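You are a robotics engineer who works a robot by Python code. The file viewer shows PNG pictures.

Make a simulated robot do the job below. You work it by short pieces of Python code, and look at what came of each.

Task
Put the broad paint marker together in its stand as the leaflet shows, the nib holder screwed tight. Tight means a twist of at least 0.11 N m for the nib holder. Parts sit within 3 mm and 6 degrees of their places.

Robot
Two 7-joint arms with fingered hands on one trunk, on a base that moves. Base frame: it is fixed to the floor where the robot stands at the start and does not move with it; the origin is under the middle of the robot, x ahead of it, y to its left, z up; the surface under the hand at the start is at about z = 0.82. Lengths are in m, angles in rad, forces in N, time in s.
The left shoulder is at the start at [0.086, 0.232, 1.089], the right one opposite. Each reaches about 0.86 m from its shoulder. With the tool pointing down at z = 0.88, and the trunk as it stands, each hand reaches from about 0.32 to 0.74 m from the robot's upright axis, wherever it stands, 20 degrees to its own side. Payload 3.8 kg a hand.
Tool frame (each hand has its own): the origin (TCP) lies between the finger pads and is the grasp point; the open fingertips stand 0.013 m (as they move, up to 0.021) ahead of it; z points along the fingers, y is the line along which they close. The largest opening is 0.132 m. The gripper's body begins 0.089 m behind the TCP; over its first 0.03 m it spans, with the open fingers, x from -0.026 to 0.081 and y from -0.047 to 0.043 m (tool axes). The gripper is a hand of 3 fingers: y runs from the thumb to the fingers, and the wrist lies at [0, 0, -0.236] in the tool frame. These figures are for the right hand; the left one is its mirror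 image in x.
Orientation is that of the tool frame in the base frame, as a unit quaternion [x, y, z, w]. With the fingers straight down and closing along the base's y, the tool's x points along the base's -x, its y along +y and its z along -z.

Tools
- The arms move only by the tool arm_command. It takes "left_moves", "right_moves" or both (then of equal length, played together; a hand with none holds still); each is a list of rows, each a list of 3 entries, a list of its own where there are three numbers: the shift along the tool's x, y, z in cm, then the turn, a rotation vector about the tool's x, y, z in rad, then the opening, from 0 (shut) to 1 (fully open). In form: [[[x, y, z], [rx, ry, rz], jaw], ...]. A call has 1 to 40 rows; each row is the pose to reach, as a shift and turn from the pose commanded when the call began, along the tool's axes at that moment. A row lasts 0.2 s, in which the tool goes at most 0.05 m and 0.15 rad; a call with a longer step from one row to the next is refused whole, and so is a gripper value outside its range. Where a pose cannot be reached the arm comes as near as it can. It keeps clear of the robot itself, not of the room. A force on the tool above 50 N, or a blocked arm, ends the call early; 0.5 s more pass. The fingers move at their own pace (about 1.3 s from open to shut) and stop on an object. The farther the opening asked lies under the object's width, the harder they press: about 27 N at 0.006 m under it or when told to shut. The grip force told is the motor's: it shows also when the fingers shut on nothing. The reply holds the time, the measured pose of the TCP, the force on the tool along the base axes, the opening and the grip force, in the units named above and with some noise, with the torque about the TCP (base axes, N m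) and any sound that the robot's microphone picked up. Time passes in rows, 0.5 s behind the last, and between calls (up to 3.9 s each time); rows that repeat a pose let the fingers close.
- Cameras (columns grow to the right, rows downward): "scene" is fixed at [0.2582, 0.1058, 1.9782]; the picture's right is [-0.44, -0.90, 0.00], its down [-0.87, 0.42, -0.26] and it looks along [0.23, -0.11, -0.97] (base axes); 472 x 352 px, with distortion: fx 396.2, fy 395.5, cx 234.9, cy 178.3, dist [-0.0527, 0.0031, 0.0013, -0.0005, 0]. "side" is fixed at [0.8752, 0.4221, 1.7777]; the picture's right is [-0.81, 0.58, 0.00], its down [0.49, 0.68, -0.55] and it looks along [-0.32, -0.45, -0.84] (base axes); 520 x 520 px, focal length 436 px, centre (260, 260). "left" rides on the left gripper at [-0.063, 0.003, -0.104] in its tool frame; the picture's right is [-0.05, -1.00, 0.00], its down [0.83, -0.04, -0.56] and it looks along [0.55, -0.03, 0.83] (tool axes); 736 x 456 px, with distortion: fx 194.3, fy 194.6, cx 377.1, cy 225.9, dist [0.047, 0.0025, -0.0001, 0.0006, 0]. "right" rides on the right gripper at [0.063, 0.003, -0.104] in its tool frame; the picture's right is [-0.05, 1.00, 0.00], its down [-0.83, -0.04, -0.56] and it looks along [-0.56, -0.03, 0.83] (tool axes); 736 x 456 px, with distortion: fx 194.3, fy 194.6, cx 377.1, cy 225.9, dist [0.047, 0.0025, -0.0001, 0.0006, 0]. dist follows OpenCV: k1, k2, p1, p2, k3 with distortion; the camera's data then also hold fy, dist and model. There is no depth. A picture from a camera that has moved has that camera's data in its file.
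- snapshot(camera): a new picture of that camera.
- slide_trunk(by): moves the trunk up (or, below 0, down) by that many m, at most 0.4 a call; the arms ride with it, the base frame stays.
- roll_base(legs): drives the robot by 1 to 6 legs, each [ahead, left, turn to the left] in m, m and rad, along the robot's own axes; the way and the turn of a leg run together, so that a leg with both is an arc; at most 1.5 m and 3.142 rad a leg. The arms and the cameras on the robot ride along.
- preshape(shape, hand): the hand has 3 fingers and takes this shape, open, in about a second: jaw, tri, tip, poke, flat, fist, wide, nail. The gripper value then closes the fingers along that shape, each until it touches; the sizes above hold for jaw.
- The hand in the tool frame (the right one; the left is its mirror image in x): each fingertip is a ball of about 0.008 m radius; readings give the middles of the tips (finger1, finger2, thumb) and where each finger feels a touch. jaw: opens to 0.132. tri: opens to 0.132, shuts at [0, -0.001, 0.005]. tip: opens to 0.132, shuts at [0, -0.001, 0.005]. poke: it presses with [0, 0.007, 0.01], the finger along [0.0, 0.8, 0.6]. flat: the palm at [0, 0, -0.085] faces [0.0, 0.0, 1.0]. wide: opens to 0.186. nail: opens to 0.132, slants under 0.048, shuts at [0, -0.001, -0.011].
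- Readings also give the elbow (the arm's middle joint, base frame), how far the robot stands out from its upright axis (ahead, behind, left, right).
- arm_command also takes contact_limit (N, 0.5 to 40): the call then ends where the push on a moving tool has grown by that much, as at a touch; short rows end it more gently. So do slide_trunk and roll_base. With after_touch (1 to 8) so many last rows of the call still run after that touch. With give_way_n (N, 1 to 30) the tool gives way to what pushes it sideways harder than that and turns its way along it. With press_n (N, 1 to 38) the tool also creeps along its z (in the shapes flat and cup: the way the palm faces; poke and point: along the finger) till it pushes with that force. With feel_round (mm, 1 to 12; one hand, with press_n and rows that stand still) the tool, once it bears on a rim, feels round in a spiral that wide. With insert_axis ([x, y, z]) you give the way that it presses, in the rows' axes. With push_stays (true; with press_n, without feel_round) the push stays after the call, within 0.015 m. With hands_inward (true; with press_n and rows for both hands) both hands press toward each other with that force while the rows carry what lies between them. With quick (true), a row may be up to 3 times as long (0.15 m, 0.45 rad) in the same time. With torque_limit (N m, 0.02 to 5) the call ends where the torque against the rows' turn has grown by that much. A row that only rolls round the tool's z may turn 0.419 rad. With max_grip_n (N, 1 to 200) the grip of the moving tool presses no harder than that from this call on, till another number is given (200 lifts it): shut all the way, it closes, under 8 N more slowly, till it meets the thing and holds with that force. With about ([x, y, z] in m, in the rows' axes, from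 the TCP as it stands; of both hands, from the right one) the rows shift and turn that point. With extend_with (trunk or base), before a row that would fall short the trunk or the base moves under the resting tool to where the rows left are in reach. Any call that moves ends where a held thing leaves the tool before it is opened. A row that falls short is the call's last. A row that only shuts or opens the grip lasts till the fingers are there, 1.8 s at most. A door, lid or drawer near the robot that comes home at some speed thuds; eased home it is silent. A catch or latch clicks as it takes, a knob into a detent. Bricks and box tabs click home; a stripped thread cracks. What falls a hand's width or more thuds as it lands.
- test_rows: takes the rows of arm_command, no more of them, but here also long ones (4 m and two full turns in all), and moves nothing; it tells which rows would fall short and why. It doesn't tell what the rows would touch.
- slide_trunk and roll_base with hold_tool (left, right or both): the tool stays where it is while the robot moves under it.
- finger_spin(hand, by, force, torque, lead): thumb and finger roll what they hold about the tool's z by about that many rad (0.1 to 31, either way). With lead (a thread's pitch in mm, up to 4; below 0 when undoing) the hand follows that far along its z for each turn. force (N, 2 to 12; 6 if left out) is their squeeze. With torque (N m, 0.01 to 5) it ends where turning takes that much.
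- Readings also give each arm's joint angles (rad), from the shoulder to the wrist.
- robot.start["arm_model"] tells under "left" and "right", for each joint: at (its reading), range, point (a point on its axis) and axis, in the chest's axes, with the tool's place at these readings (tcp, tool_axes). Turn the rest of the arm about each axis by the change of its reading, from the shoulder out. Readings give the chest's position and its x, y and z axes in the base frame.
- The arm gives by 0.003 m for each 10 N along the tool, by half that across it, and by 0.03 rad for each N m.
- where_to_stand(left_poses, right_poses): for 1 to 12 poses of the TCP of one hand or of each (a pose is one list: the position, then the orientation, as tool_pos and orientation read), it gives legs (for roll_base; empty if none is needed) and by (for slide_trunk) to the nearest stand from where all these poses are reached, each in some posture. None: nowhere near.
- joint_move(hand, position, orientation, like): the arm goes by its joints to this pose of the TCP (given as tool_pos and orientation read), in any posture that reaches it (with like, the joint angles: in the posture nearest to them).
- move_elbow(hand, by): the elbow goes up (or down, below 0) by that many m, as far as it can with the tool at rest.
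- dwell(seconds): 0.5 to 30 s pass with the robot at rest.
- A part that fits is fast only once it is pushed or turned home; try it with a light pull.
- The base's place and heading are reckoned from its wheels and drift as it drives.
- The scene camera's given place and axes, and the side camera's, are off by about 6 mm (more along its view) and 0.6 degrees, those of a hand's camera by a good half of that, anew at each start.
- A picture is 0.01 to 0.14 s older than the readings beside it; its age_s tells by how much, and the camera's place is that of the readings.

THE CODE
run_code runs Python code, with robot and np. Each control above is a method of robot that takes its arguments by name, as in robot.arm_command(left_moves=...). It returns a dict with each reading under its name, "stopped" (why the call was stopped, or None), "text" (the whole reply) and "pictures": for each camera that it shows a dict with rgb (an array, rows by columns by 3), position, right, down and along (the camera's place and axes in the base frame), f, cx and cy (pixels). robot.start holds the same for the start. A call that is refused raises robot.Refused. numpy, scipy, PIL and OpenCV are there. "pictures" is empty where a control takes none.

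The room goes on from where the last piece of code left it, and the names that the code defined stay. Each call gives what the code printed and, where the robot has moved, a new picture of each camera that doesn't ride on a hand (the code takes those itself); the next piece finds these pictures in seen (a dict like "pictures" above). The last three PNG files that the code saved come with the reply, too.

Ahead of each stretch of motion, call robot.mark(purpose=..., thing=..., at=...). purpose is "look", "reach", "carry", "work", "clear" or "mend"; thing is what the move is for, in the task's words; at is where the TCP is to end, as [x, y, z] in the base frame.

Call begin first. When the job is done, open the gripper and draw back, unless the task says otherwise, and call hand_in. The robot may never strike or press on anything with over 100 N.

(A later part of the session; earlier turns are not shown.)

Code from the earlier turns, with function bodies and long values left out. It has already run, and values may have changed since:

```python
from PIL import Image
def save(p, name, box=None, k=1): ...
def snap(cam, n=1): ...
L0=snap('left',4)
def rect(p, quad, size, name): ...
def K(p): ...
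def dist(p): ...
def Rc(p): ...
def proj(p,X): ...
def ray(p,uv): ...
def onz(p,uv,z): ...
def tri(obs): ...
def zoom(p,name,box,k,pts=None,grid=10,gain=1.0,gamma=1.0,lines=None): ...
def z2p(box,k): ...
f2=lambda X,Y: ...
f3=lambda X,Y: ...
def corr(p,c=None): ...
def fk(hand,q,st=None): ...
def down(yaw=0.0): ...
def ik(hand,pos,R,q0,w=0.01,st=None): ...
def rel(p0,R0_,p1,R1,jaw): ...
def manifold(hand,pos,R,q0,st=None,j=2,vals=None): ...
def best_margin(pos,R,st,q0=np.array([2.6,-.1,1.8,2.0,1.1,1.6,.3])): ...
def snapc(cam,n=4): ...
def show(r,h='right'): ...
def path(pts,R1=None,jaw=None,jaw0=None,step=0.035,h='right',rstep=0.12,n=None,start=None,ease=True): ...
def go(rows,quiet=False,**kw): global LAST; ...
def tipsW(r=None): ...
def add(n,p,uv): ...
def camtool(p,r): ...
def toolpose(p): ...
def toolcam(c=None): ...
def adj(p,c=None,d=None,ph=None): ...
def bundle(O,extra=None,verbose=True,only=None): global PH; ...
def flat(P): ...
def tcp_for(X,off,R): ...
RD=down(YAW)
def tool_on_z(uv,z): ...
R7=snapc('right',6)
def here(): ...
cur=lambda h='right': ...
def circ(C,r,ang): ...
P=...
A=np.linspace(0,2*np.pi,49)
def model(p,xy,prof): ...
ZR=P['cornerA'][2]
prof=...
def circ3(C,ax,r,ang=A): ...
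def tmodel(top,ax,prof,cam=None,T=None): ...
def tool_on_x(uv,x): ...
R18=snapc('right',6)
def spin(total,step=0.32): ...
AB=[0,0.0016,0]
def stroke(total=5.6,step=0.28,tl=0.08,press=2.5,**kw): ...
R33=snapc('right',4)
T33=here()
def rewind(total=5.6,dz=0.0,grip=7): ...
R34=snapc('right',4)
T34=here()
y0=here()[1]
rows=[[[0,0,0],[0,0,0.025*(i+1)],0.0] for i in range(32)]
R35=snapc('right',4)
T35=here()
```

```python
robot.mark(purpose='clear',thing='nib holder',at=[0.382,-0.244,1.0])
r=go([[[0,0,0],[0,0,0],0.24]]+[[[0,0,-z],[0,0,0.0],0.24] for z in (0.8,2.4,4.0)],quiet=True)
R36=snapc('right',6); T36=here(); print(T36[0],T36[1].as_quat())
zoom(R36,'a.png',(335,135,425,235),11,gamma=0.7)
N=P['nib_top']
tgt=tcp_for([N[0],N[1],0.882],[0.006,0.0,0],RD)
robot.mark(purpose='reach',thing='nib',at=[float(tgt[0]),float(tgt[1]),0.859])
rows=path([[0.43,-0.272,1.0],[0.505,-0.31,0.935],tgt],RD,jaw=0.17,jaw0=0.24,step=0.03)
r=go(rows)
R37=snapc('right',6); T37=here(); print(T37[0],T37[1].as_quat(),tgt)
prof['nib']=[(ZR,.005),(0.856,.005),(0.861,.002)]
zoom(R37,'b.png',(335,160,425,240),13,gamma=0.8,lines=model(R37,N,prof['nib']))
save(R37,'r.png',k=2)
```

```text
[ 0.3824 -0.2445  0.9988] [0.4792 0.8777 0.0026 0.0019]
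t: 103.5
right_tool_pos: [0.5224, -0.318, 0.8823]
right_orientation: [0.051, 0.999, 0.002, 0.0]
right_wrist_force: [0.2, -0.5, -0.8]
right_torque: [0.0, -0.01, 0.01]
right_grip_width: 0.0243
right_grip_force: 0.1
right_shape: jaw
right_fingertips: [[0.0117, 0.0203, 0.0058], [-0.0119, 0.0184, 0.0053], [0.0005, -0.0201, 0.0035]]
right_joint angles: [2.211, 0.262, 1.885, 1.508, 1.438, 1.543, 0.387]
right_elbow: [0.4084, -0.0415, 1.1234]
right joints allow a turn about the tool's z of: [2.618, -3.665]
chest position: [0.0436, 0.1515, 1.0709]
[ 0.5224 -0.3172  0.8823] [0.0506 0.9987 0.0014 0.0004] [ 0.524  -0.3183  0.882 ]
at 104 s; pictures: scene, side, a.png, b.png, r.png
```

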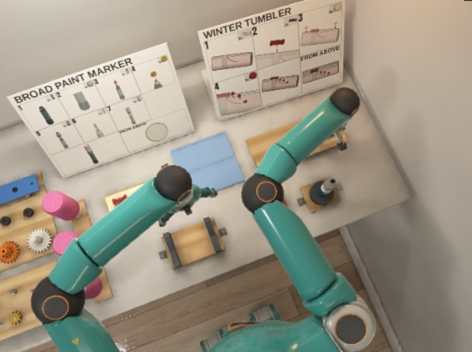

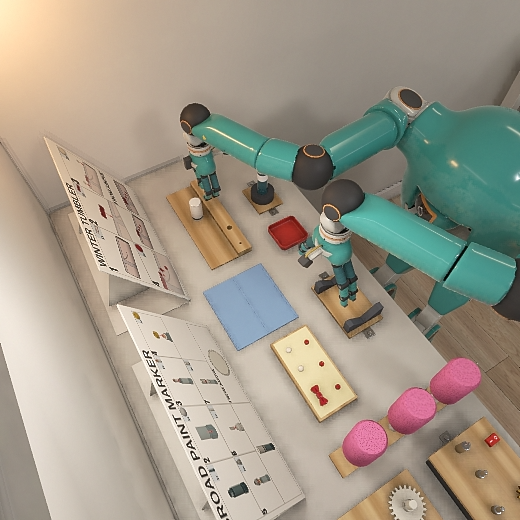

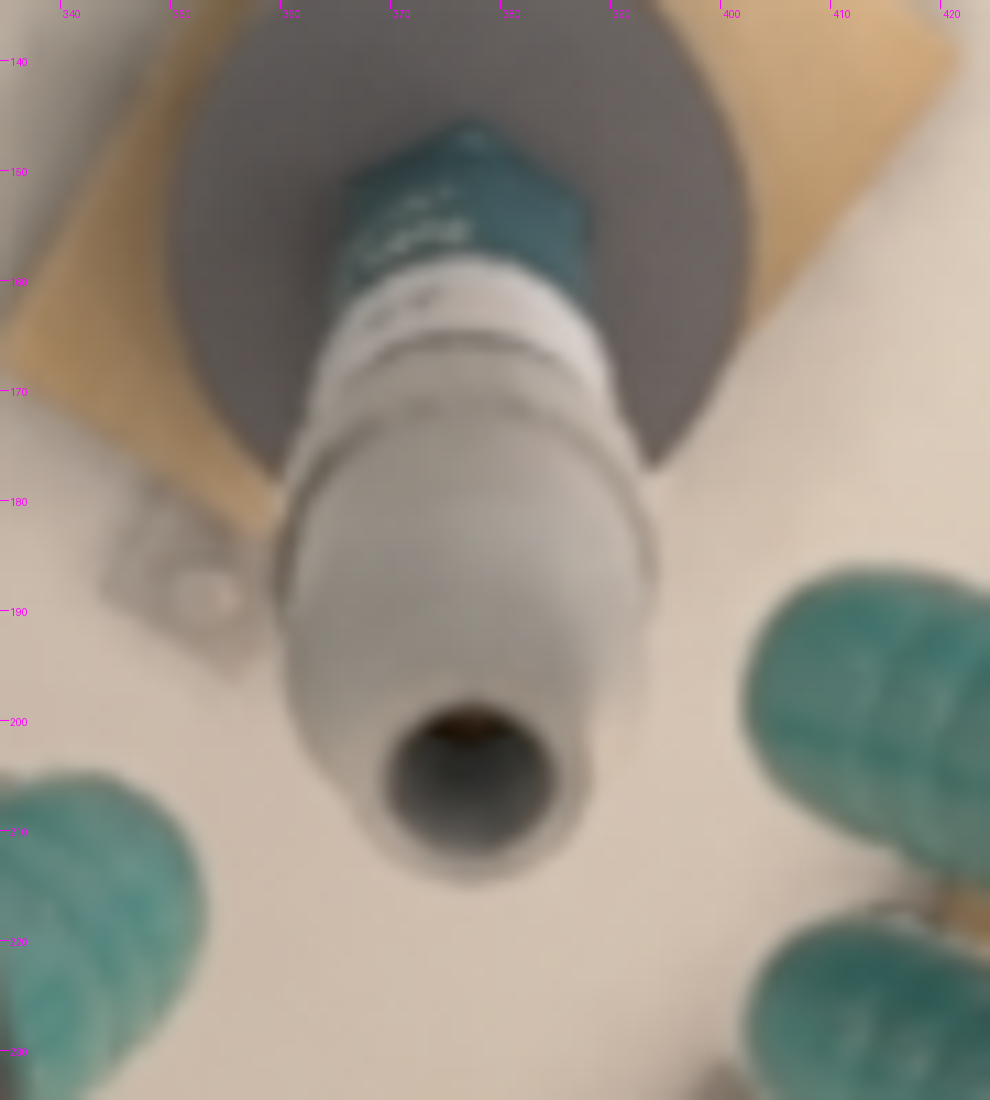

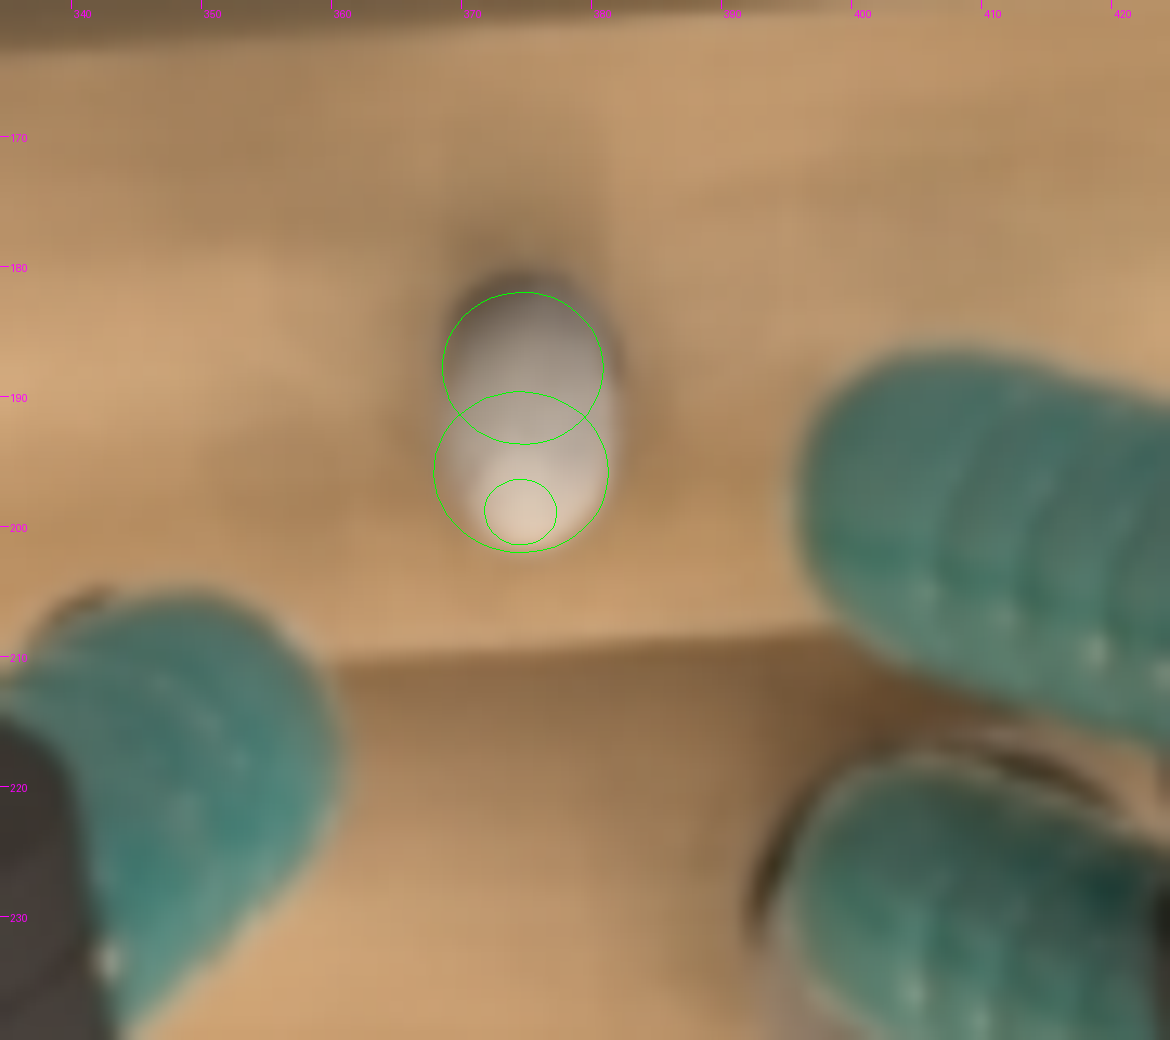

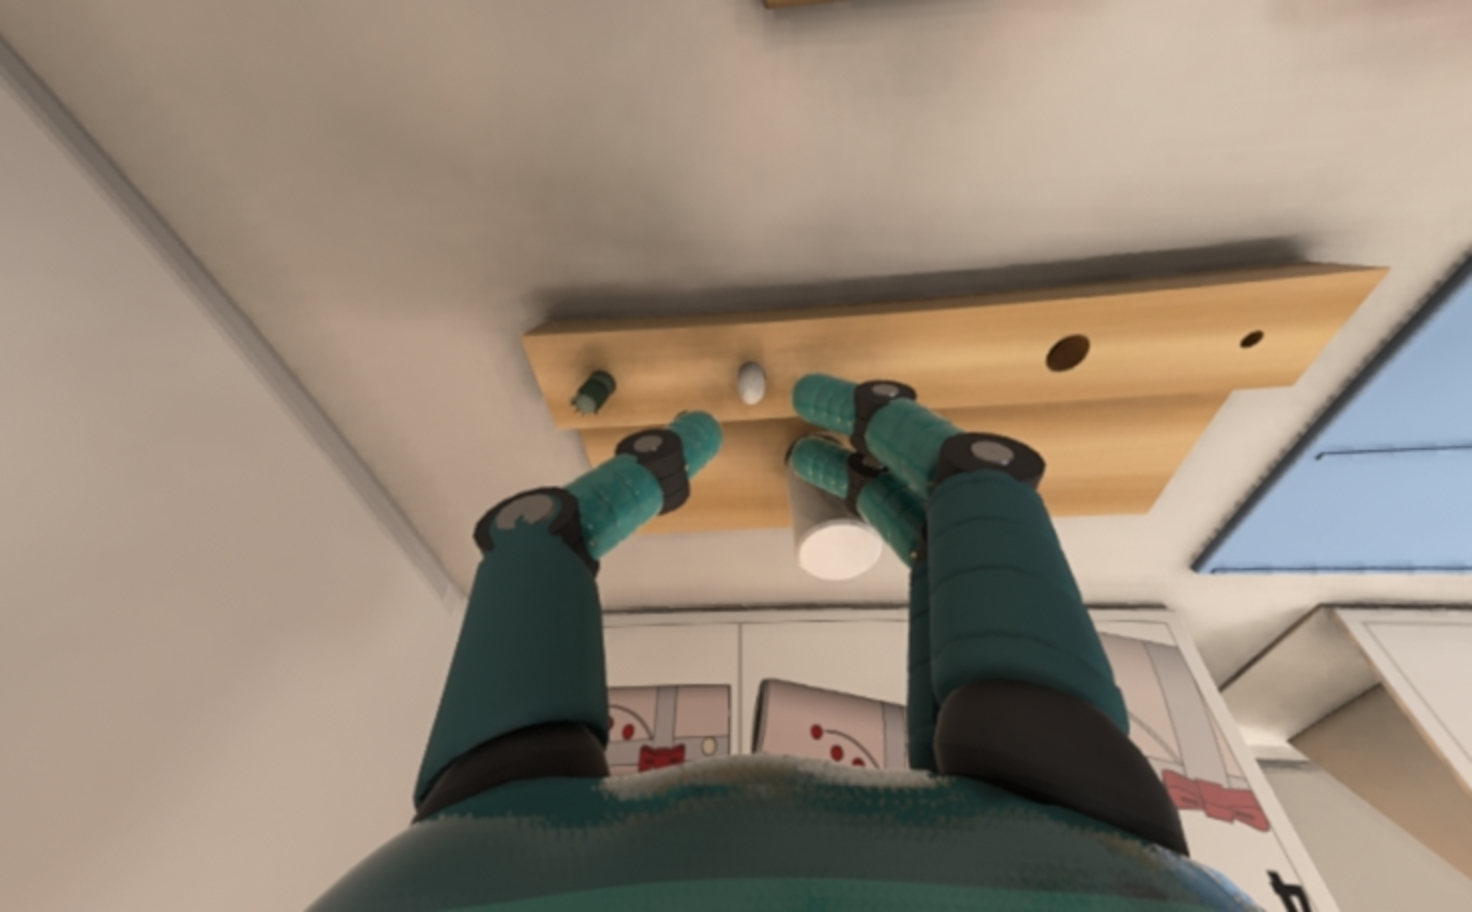

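```python
Nb=np.array([0.5171,-0.3172])
npf=[(ZR,.0051),(0.852,.0051),(0.857,.0044),(0.8605,.003),(0.862,.001)]
def zoomk(p,box,k,lines=None,**kw):
    zoom(p,'tmp.png',box,k,lines=lines,**kw); return Image.open('tmp.png').copy()
ims=[]
for p,box in ((R7,(62,192,134,236)),(L0,(622,118,694,162)),(R18,(230,203,302,247))):
    ims.append([zoomk(p,box,10,gamma=1.1),zoomk(p,box,10,lines=model(p,Nb,npf),gamma=1.1)])
W=Image.new('RGB',(1440,1320))
for i,row in enumerate(ims):
    for j,im in enumerate(row): W.paste(im,(720*j,440*i))
W.save('a.png')
import os; os.remove('tmp.png')
print('nozzle',onz(corr(R36),[377.3,205.2],0.9785), T36[0]+T36[1].apply(tool_on_z([377.3,205.2],T36[0][2]-0.9785)))
```

```text
nozzle [ 0.3824 -0.2448  0.9785] [ 0.3827 -0.2447  0.9785]
at 104 s; pictures: a.png
```

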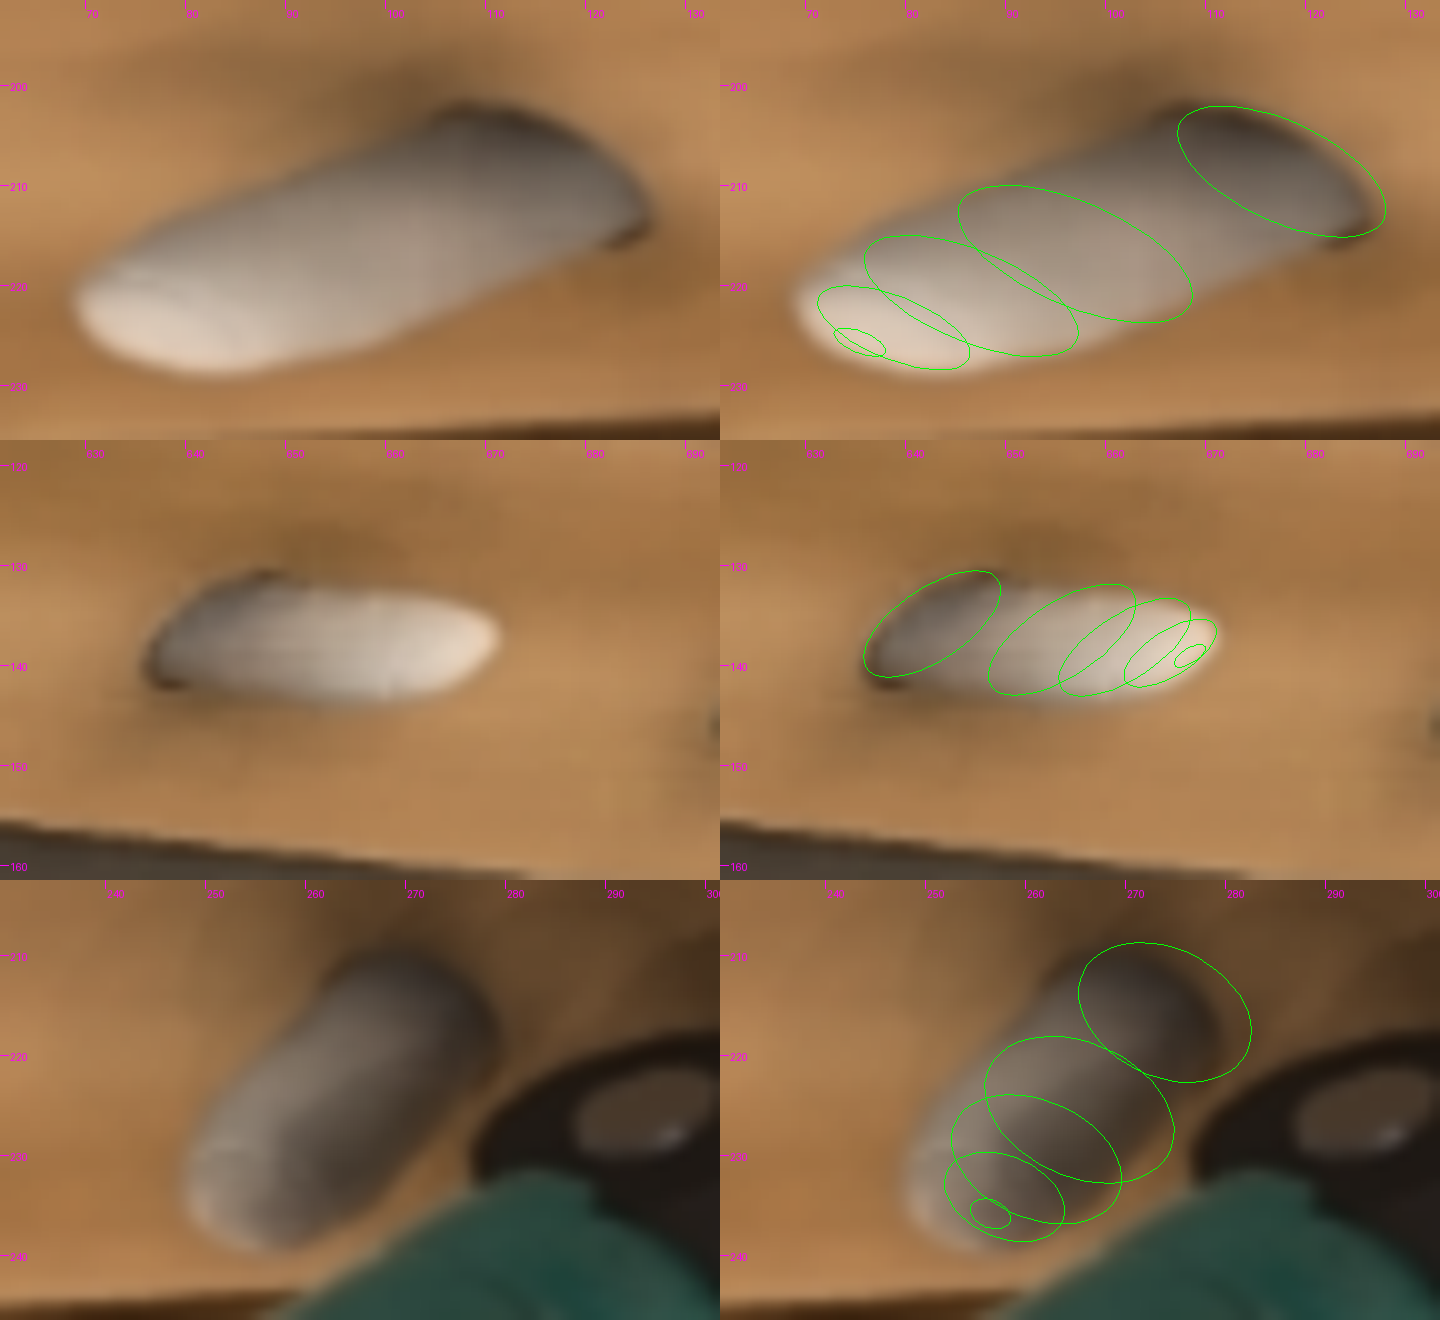

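```python
nT=tool_on_z([375.4,186.7],T37[0][2]-ZR); nT2=tool_on_z([375.2,198.6],T37[0][2]-0.861); print(nT,nT2)
nx,ny=(nT[:2]+nT2[:2])/2
d=[(nx-0.0060)*100,(ny+0.0002)*100,(T37[0][2]-0.858)*100]
r=go([[[d[0],d[1],d[2]*f],[0,0,0],0.17] for f in (0.3,0.7,0.95,1.0)])
R38=snapc('right',6); T38=here(); print(T38[0])
npf2=[(0.862-z,r_) for z,r_ in npf]
zoom(R38,'b.png',(335,170,425,240),14,gamma=0.8,lines=tmodel([0.006,-0.0002,T38[0][2]-0.862],[0,0,1],npf2))
```

```text
[ 0.0054 -0.0012  0.0415] [ 0.0046 -0.0013  0.0213]
t: 104.6
right_tool_pos: [0.5233, -0.3195, 0.8576]
right_orientation: [0.051, 0.999, 0.002, 0.0]
right_wrist_force: [0.8, 0.3, 0.3]
right_torque: [0.0, -0.01, -0.01]
right_grip_width: 0.0243
right_grip_force: 0.1
right_shape: jaw
right_fingertips: [[0.0117, 0.0203, 0.0058], [-0.0119, 0.0184, 0.0053], [0.0005, -0.0201, 0.0035]]
right_joint angles: [2.173, 0.26, 1.911, 1.501, 1.473, 1.511, 0.387]
right_elbow: [0.4085, -0.0428, 1.1079]
right joints allow a turn about the tool's z of: [2.618, -3.665]
chest position: [0.0437, 0.1513, 1.0709]
[ 0.5232 -0.3196  0.8573]
at 105 s; pictures: scene, side, b.png
```

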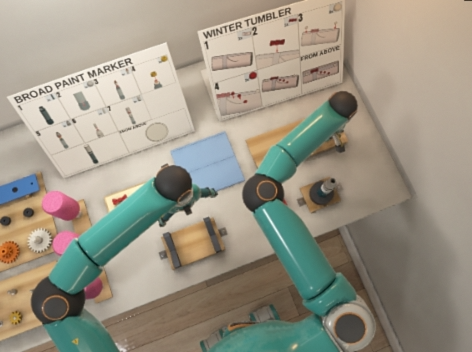

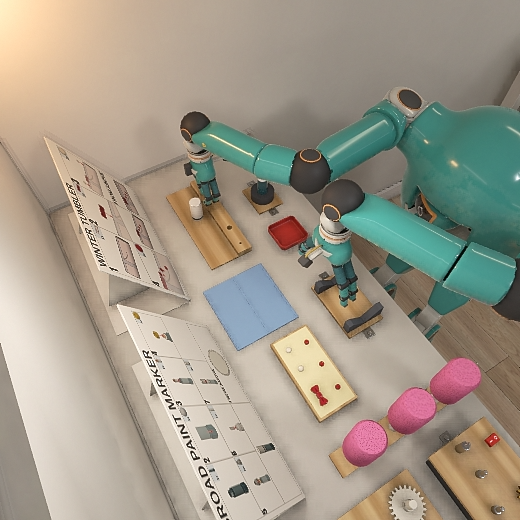

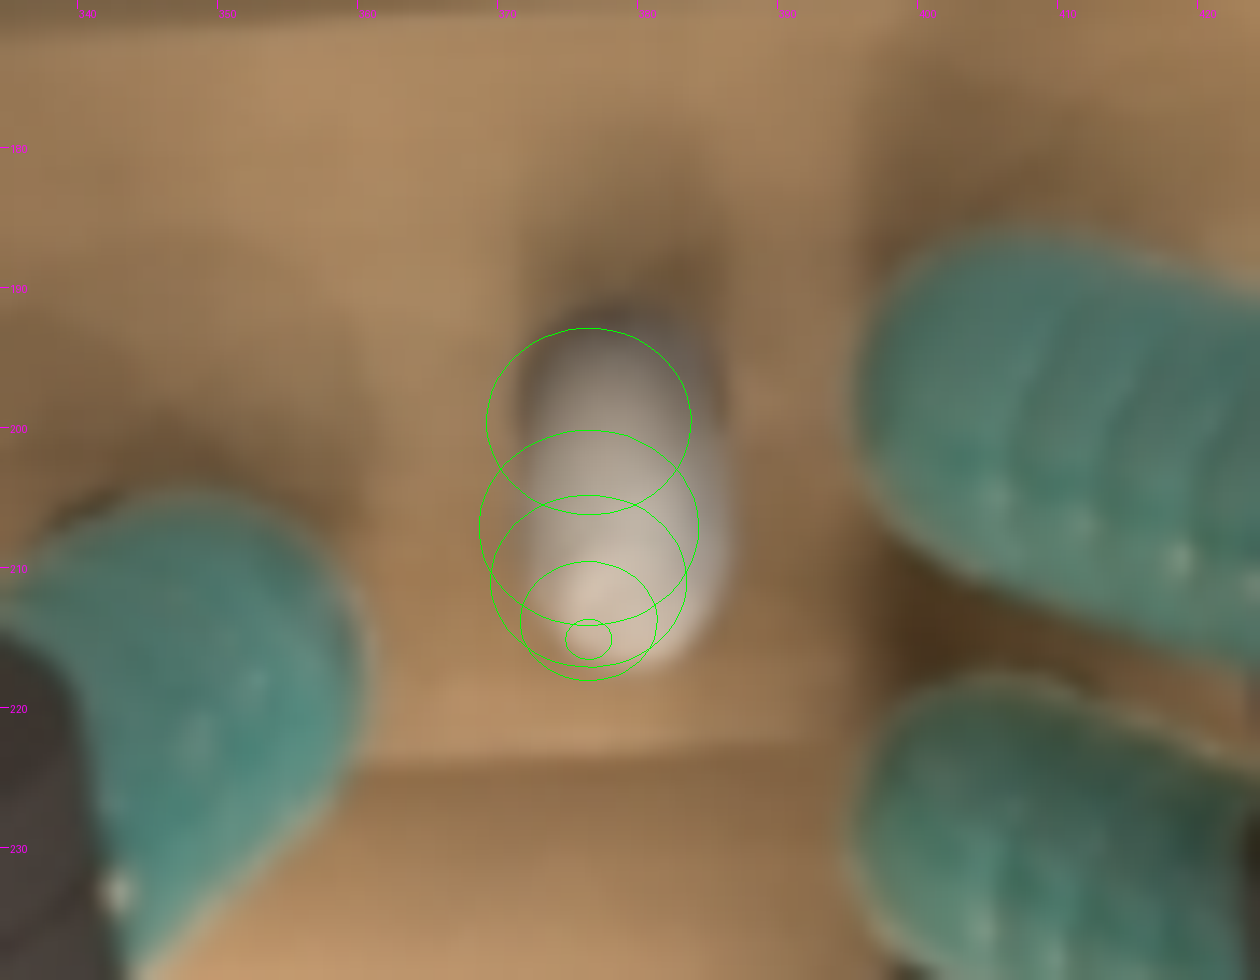

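```python
d=[0.05,0.13,0]
r=go([[d,[0,0,0],0.17],[d,[0,0,0],0.0]],max_grip_n=7)
R39=snapc('right',6); T39=here(); print(T39[0])
zoom(R39,'b.png',(335,170,425,240),14,gamma=0.8,lines=tmodel([0.006,0.0,T39[0][2]-0.862],[0,0,1],npf2[:2]))
```

```text
t: 106.3
right_tool_pos: [0.523, -0.3187, 0.8579]
right_orientation: [0.051, 0.999, 0.002, 0.0]
right_wrist_force: [-0.3, 0.4, 0.5]
right_torque: [0.03, -0.04, 0.01]
right_grip_width: 0.0038
right_grip_force: 6.8
right_shape: jaw
right_fingertips: [[0.0125, 0.0111, 0.0054], [-0.0119, 0.0046, 0.0036], [-0.0001, -0.0117, 0.0046]]
right_touch: [[0.0095, 0.0045, 0.0051], -, [0.0039, -0.005, 0.0039]]
right_joint angles: [2.175, 0.258, 1.909, 1.503, 1.473, 1.513, 0.389]
right_elbow: [0.4096, -0.0415, 1.1116]
right joints allow a turn about the tool's z of: [2.618, -3.665]
chest position: [0.0437, 0.1513, 1.0709]
[ 0.5229 -0.319   0.858 ]
at 106 s; pictures: scene, side, b.png
```

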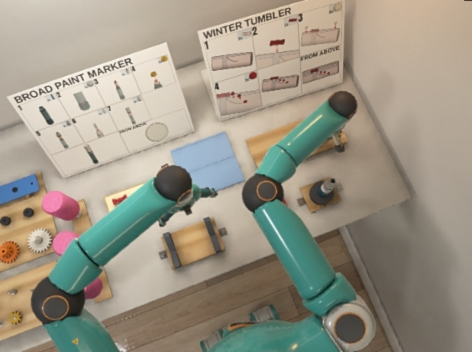

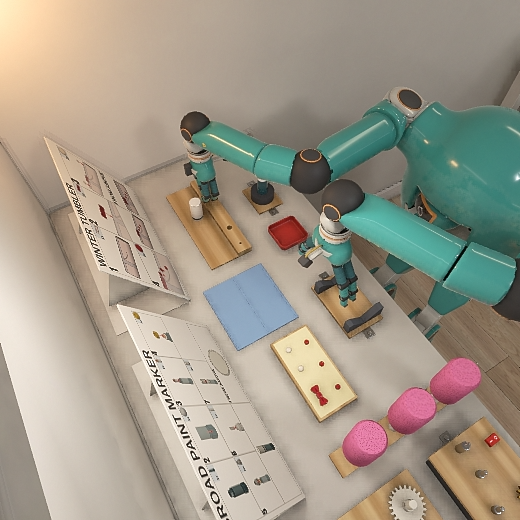

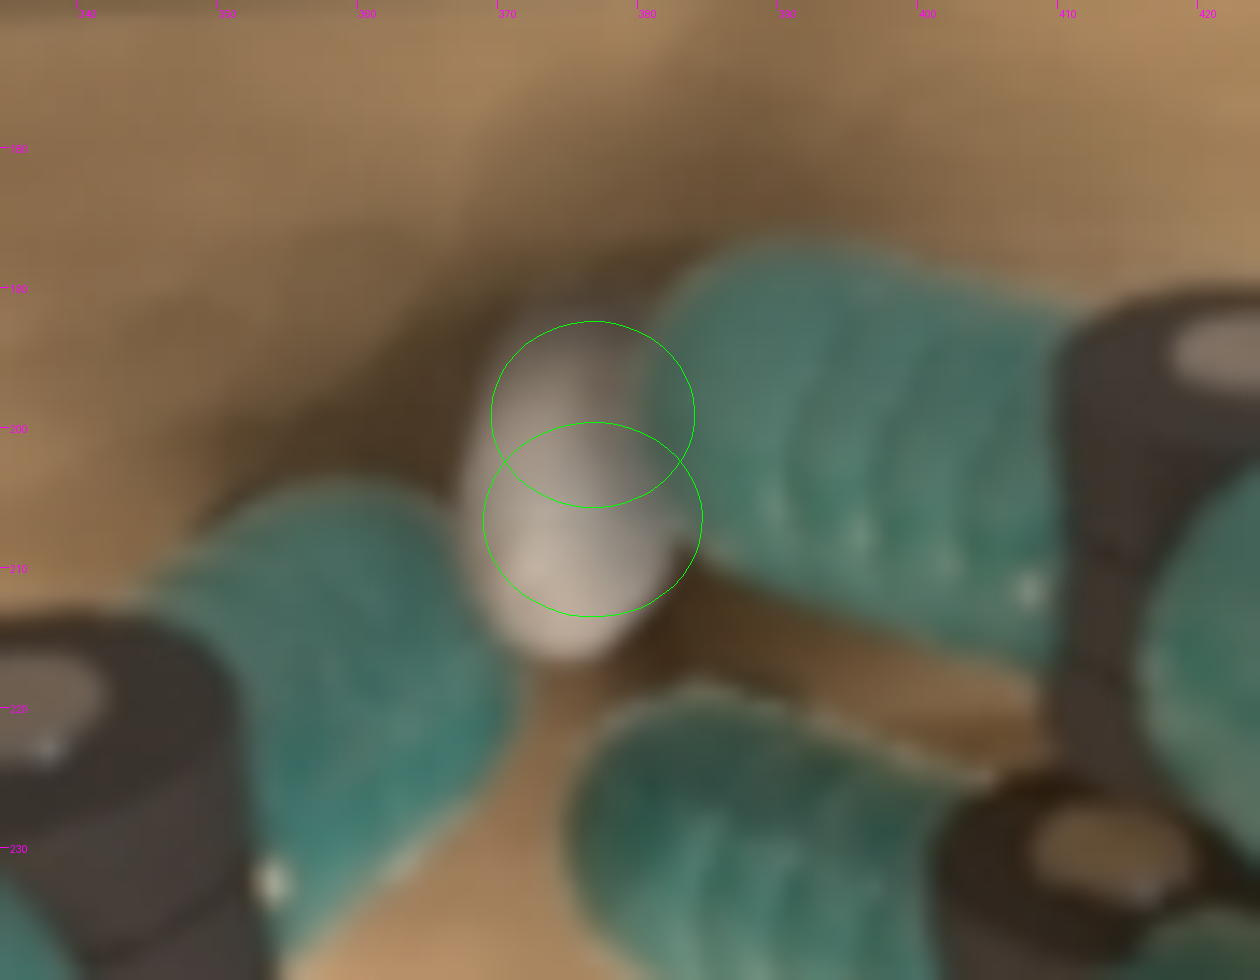

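```python
robot.mark(purpose='carry',thing='nib',at=[0.3885,-0.245,0.99])
r=go([[[0,0,-z],[0,0,0],0.0] for z in (0.4,1.1,1.9,2.7,3.5)])
R40=snapc('right',8); T40=here(); print(T40[0],T40[1].as_quat())
zoom(R40,'a.png',(345,160,415,230),16,gamma=0.8)
D40=snapc('side',8); zoom(D40,'c.png',(185,170,235,220),16,gamma=0.8)
S40=snapc('scene',8); zoom(S40,'b.png',(295,115,345,165),16,gamma=0.8)
```

```text
t: 107.6
right_tool_pos: [0.5233, -0.3177, 0.8932]
right_orientation: [0.051, 0.999, 0.001, 0.001]
right_wrist_force: [-0.5, -0.2, 0.0]
right_torque: [0.0, -0.03, -0.06]
right_grip_width: 0.0037
right_grip_force: 6.5
right_shape: jaw
right_fingertips: [[0.0125, 0.0111, 0.0054], [-0.0124, 0.0033, 0.0036], [0.0, -0.0101, 0.0026]]
right_touch: [[0.009, 0.0049, 0.0045], -, [0.004, -0.0037, 0.0039]]
right_joint angles: [2.224, 0.269, 1.864, 1.492, 1.426, 1.564, 0.398]
right_elbow: [0.4082, -0.0428, 1.1278]
right joints allow a turn about the tool's z of: [2.618, -3.491]
chest position: [0.0436, 0.1514, 1.0709]
[ 0.5235 -0.3179  0.8933] [0.0513 0.9987 0.0009 0.0008]
at 108 s; pictures: scene, side, a.png, c.png, b.png
```

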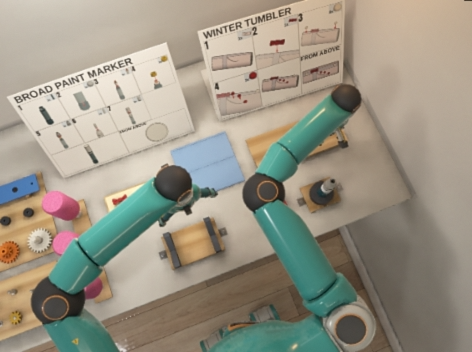

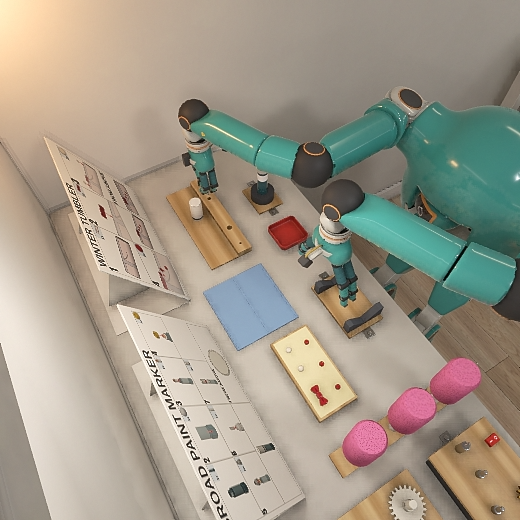

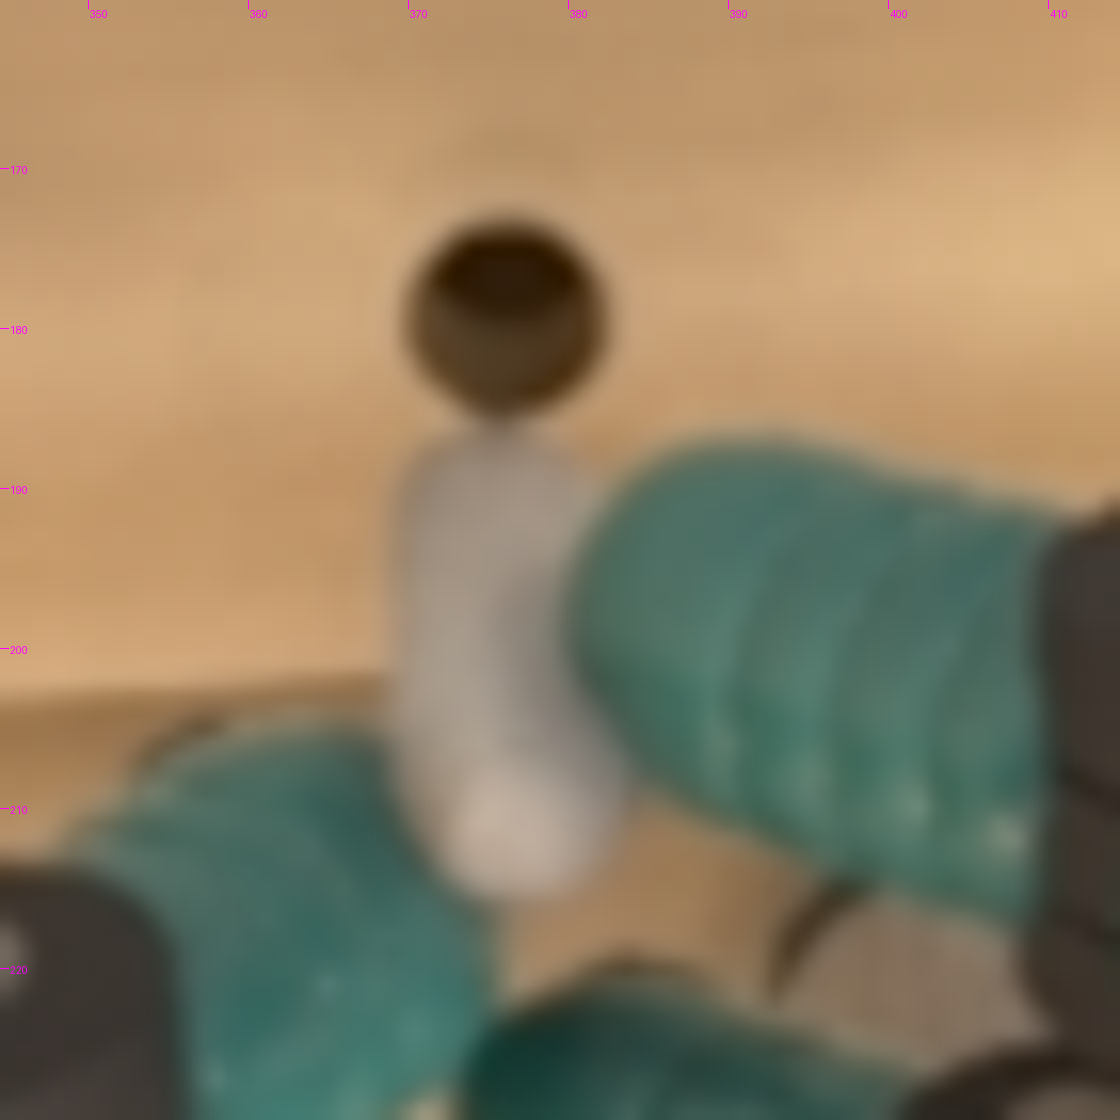

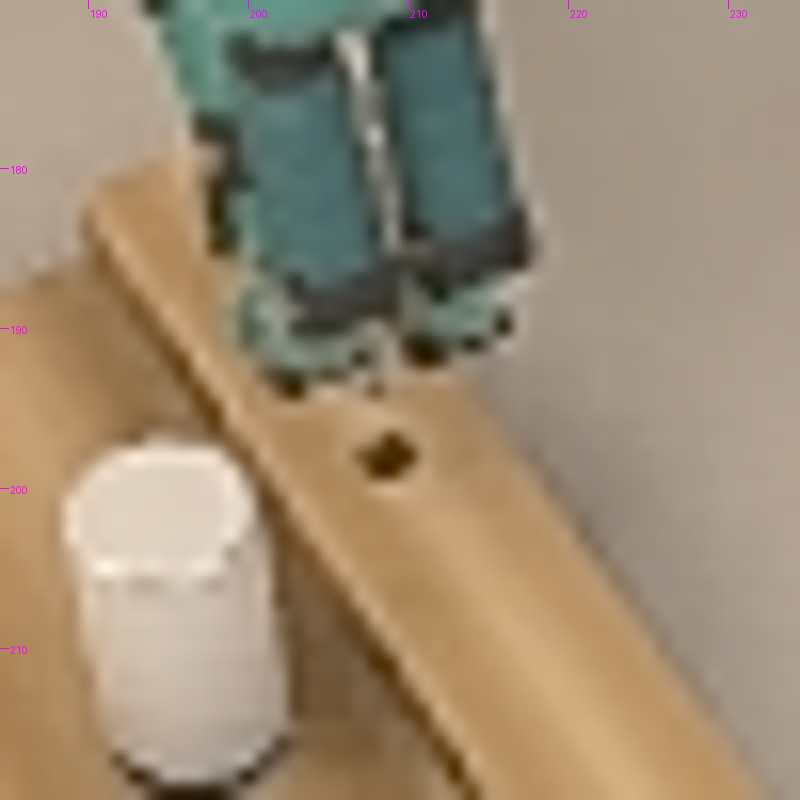

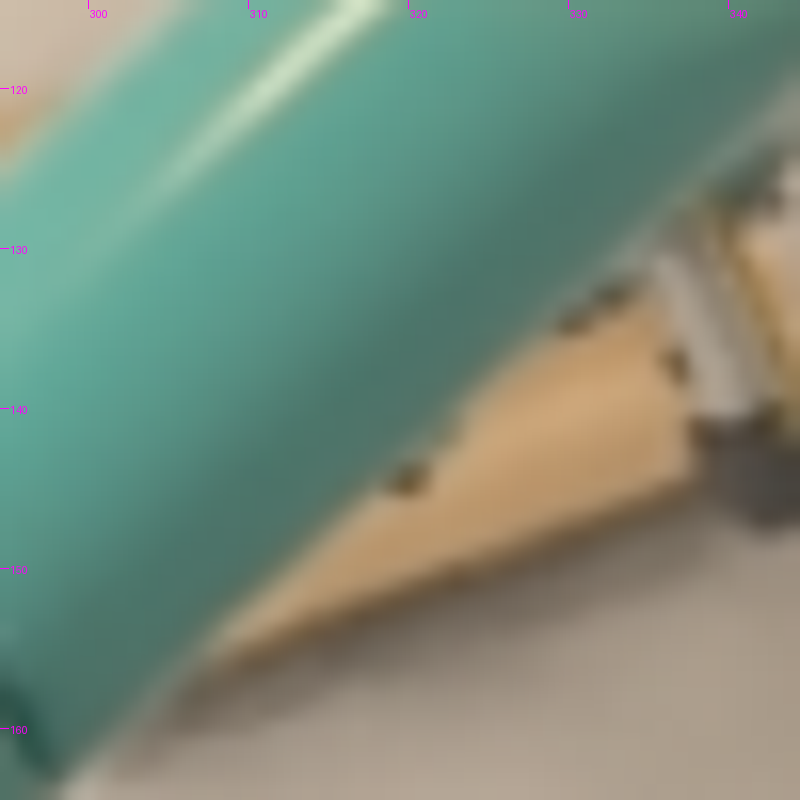

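```python
for z in (0.824,0.826,0.828): print(z,proj(corr(R40),circ([*onz(corr(R40),[376.2,179.5],ZR)[:2],z],0.0054,A))[:,1].max())
nb=tool_on_z([375.5,191.6],0.0315); print(nb)
NZ=np.array([0.3826,-0.2448,0.979])
tgt=tcp_for(NZ+[0,0,0.009],nb,RD); print(tgt)
rows=path([[0.505,-0.308,0.96],[0.44,-0.273,1.028],[0.398,-0.25,1.032],tgt],RD,jaw=0.0,step=0.03)
r=go(rows)
R41=snapc('right',8); T41=here(); print(T41[0],T41[1].as_quat())
zoom(R41,'a.png',(345,155,415,225),16,gamma=0.9)
```

```text
0.824 178.64084793748913
0.826 179.4078984901961
0.828 180.1890302293104
[ 0.0055 -0.001   0.0315]
[ 0.3882 -0.2443  1.0195]
t: 110.1
right_tool_pos: [0.3888, -0.2447, 1.0212]
right_orientation: [0.05, 0.999, -0.002, -0.002]
right_wrist_force: [0.3, 0.0, -0.4]
right_torque: [-0.04, 0.0, -0.02]
right_grip_width: 0.0026
right_grip_force: 6.8
right_shape: jaw
right_fingertips: [[0.0129, 0.0086, 0.0057], [-0.0124, 0.0033, 0.0036], [0.0001, -0.0103, 0.0043]]
right_touch: [[0.0085, 0.0035, 0.0052], -, [0.0041, -0.0045, 0.0036]]
right_joint angles: [2.498, 0.031, 1.641, 2.012, 1.124, 1.7, 0.112]
right_elbow: [0.3607, 0.0486, 1.2057]
right joints allow a turn about the tool's z of: [2.967, -3.316]
chest position: [0.0429, 0.1509, 1.0725]
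[ 0.3901 -0.2444  1.0204] [ 0.0504  0.9987 -0.0019 -0.0024]
at 110 s; pictures: scene, side, a.png
```

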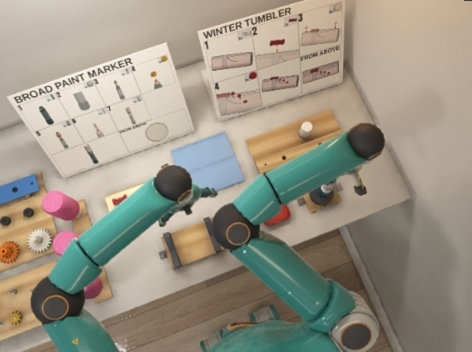

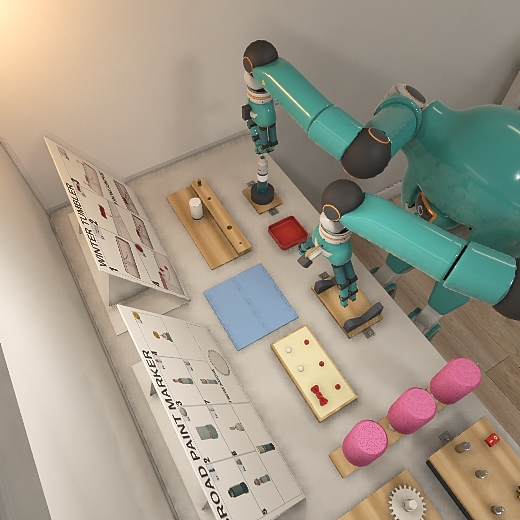

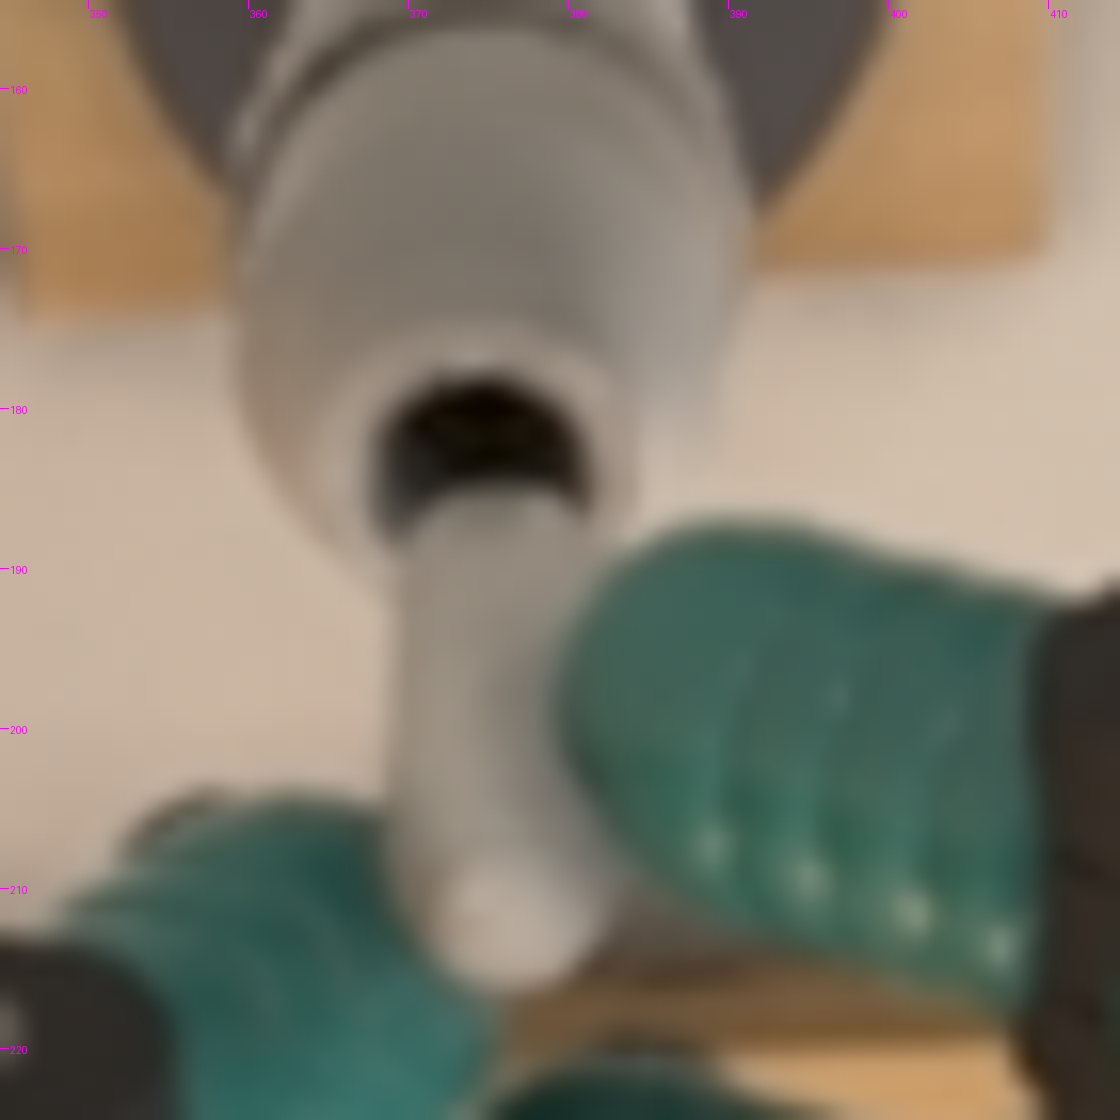

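```python
zT=tool_on_z([374.6,184.3],T41[0][2]-0.979); nb=tool_on_z([375.7,190.7],0.0315); print(zT,nb)
d=(zT-nb)*100
r=go([[[d[0],d[1],(d[2]-0.2)*f],[0,0,0],0.0] for f in (0.5,1.0)],quiet=True)
R42=snapc('right',8); T42=here(); print(T42[0],T42[1].as_quat())
zoom(R42,'a.png',(350,165,405,220),20,gamma=0.9,lines=tmodel([nb[0],nb[1],T42[0][2]-0.979],[0,0,1],[(0,.0055),(0,.0081)]))
```

```text
[ 0.0075 -0.0017  0.0414] [ 0.0063 -0.0008  0.0315]
[ 0.3875 -0.2449  1.013 ] [ 0.051   0.9987 -0.0021 -0.0027]
at 111 s; pictures: scene, side, a.png
```

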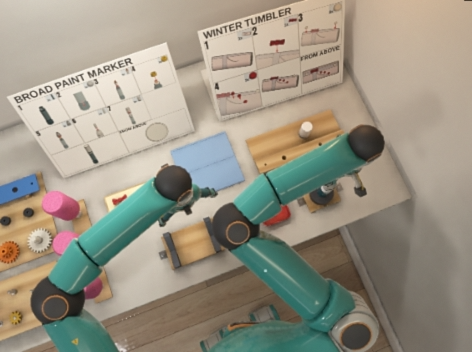

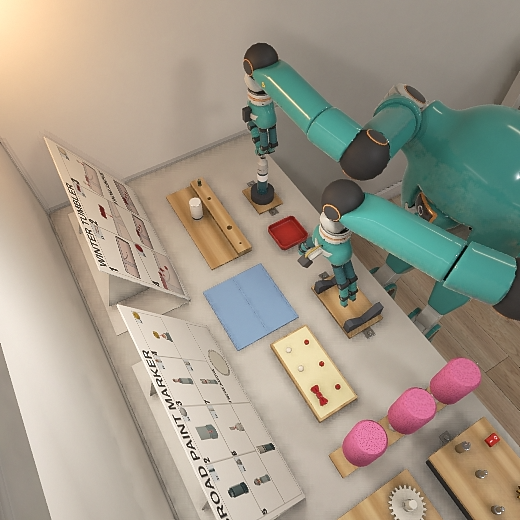

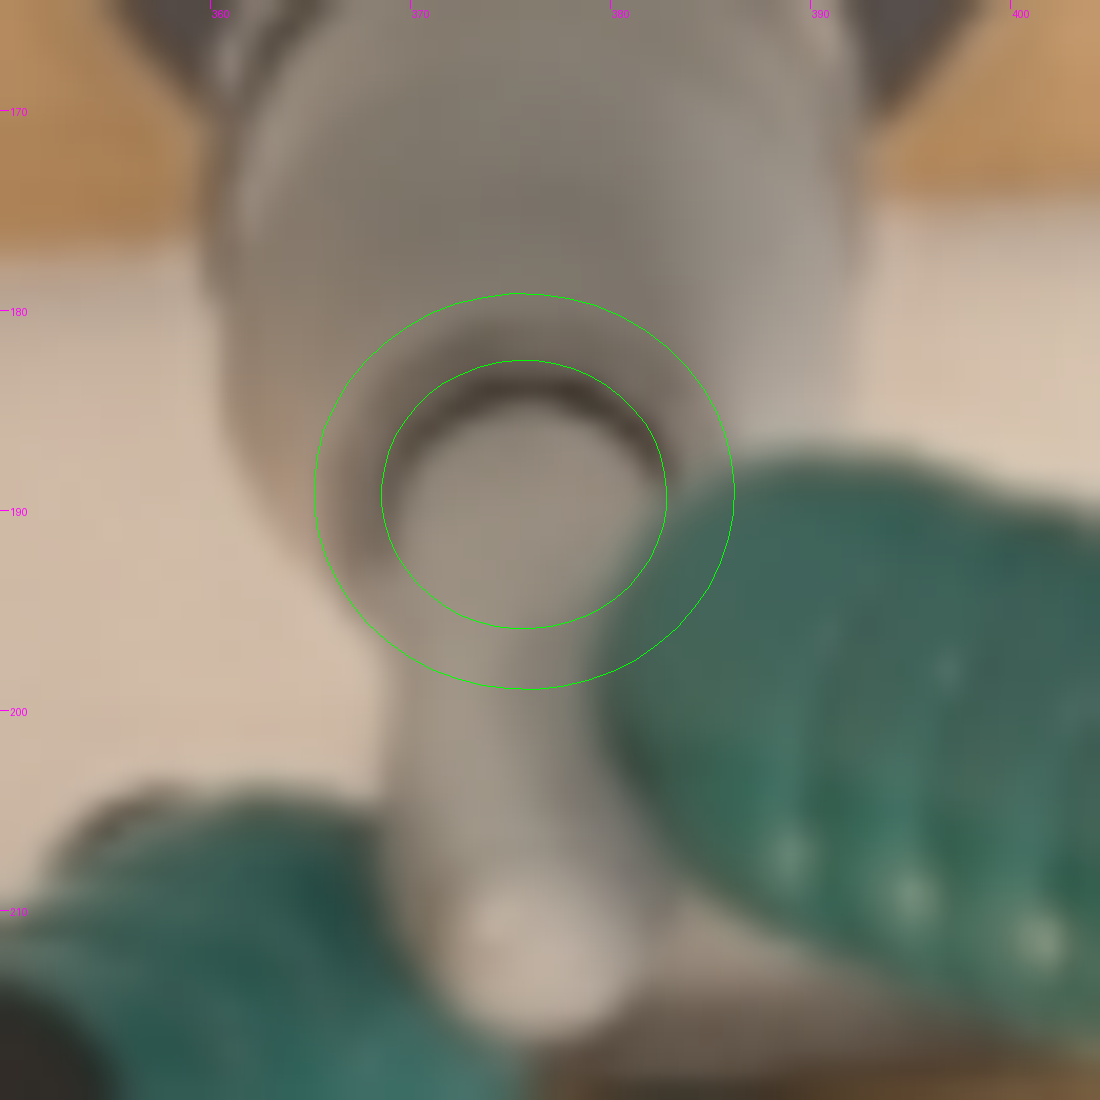

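```python
r=go([[[-0.02,0.0,z],[0,0,0],0.0] for z in (0.15,0.3,0.5,0.8,1.1,1.4,1.7,1.9,2.1,2.3,2.5,2.7)],contact_limit=2.5)
R43=snapc('right',8); T43=here(); print(T43[0],T43[1].as_quat(),'nib bottom',T43[0][2]-0.0315)
zoom(R43,'a.png',(345,165,410,230),17,gamma=0.9)
```

```text
t: 113.3
right_tool_pos: [0.3882, -0.2462, 0.9925]
right_orientation: [0.051, 0.999, -0.002, -0.002]
right_wrist_force: [-0.1, 0.3, 0.5]
right_torque: [-0.04, -0.01, -0.03]
right_grip_width: 0.0027
right_grip_force: 7.0
right_shape: jaw
right_fingertips: [[0.0129, 0.0086, 0.0057], [-0.0124, 0.0033, 0.0036], [0.0001, -0.0103, 0.0043]]
right_touch: [[0.0086, 0.0042, 0.0045], -, [0.004, -0.0045, 0.004]]
right_joint angles: [2.463, 0.023, 1.686, 2.061, 1.175, 1.653, 0.086]
right_elbow: [0.3655, 0.0502, 1.1938]
right joints allow a turn about the tool's z of: [2.967, -3.316]
chest position: [0.0411, 0.1516, 1.0744]
heard: snap
stopped in row 10 (right hand): the force on the tool changed by as much as was asked; the commanded pose now lies on the row's line, as far along as the tool got
STOPPED stopped in row 10 (right hand): the force on the tool changed by as much as was asked; the commanded pose now lies on the row's line, as far along as the tool got
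[ 0.3877 -0.2461  0.993 ] [ 0.0508  0.9987 -0.0021 -0.0028] nib bottom 0.9614885832767944
at 113 s; pictures: scene, side, a.png
```

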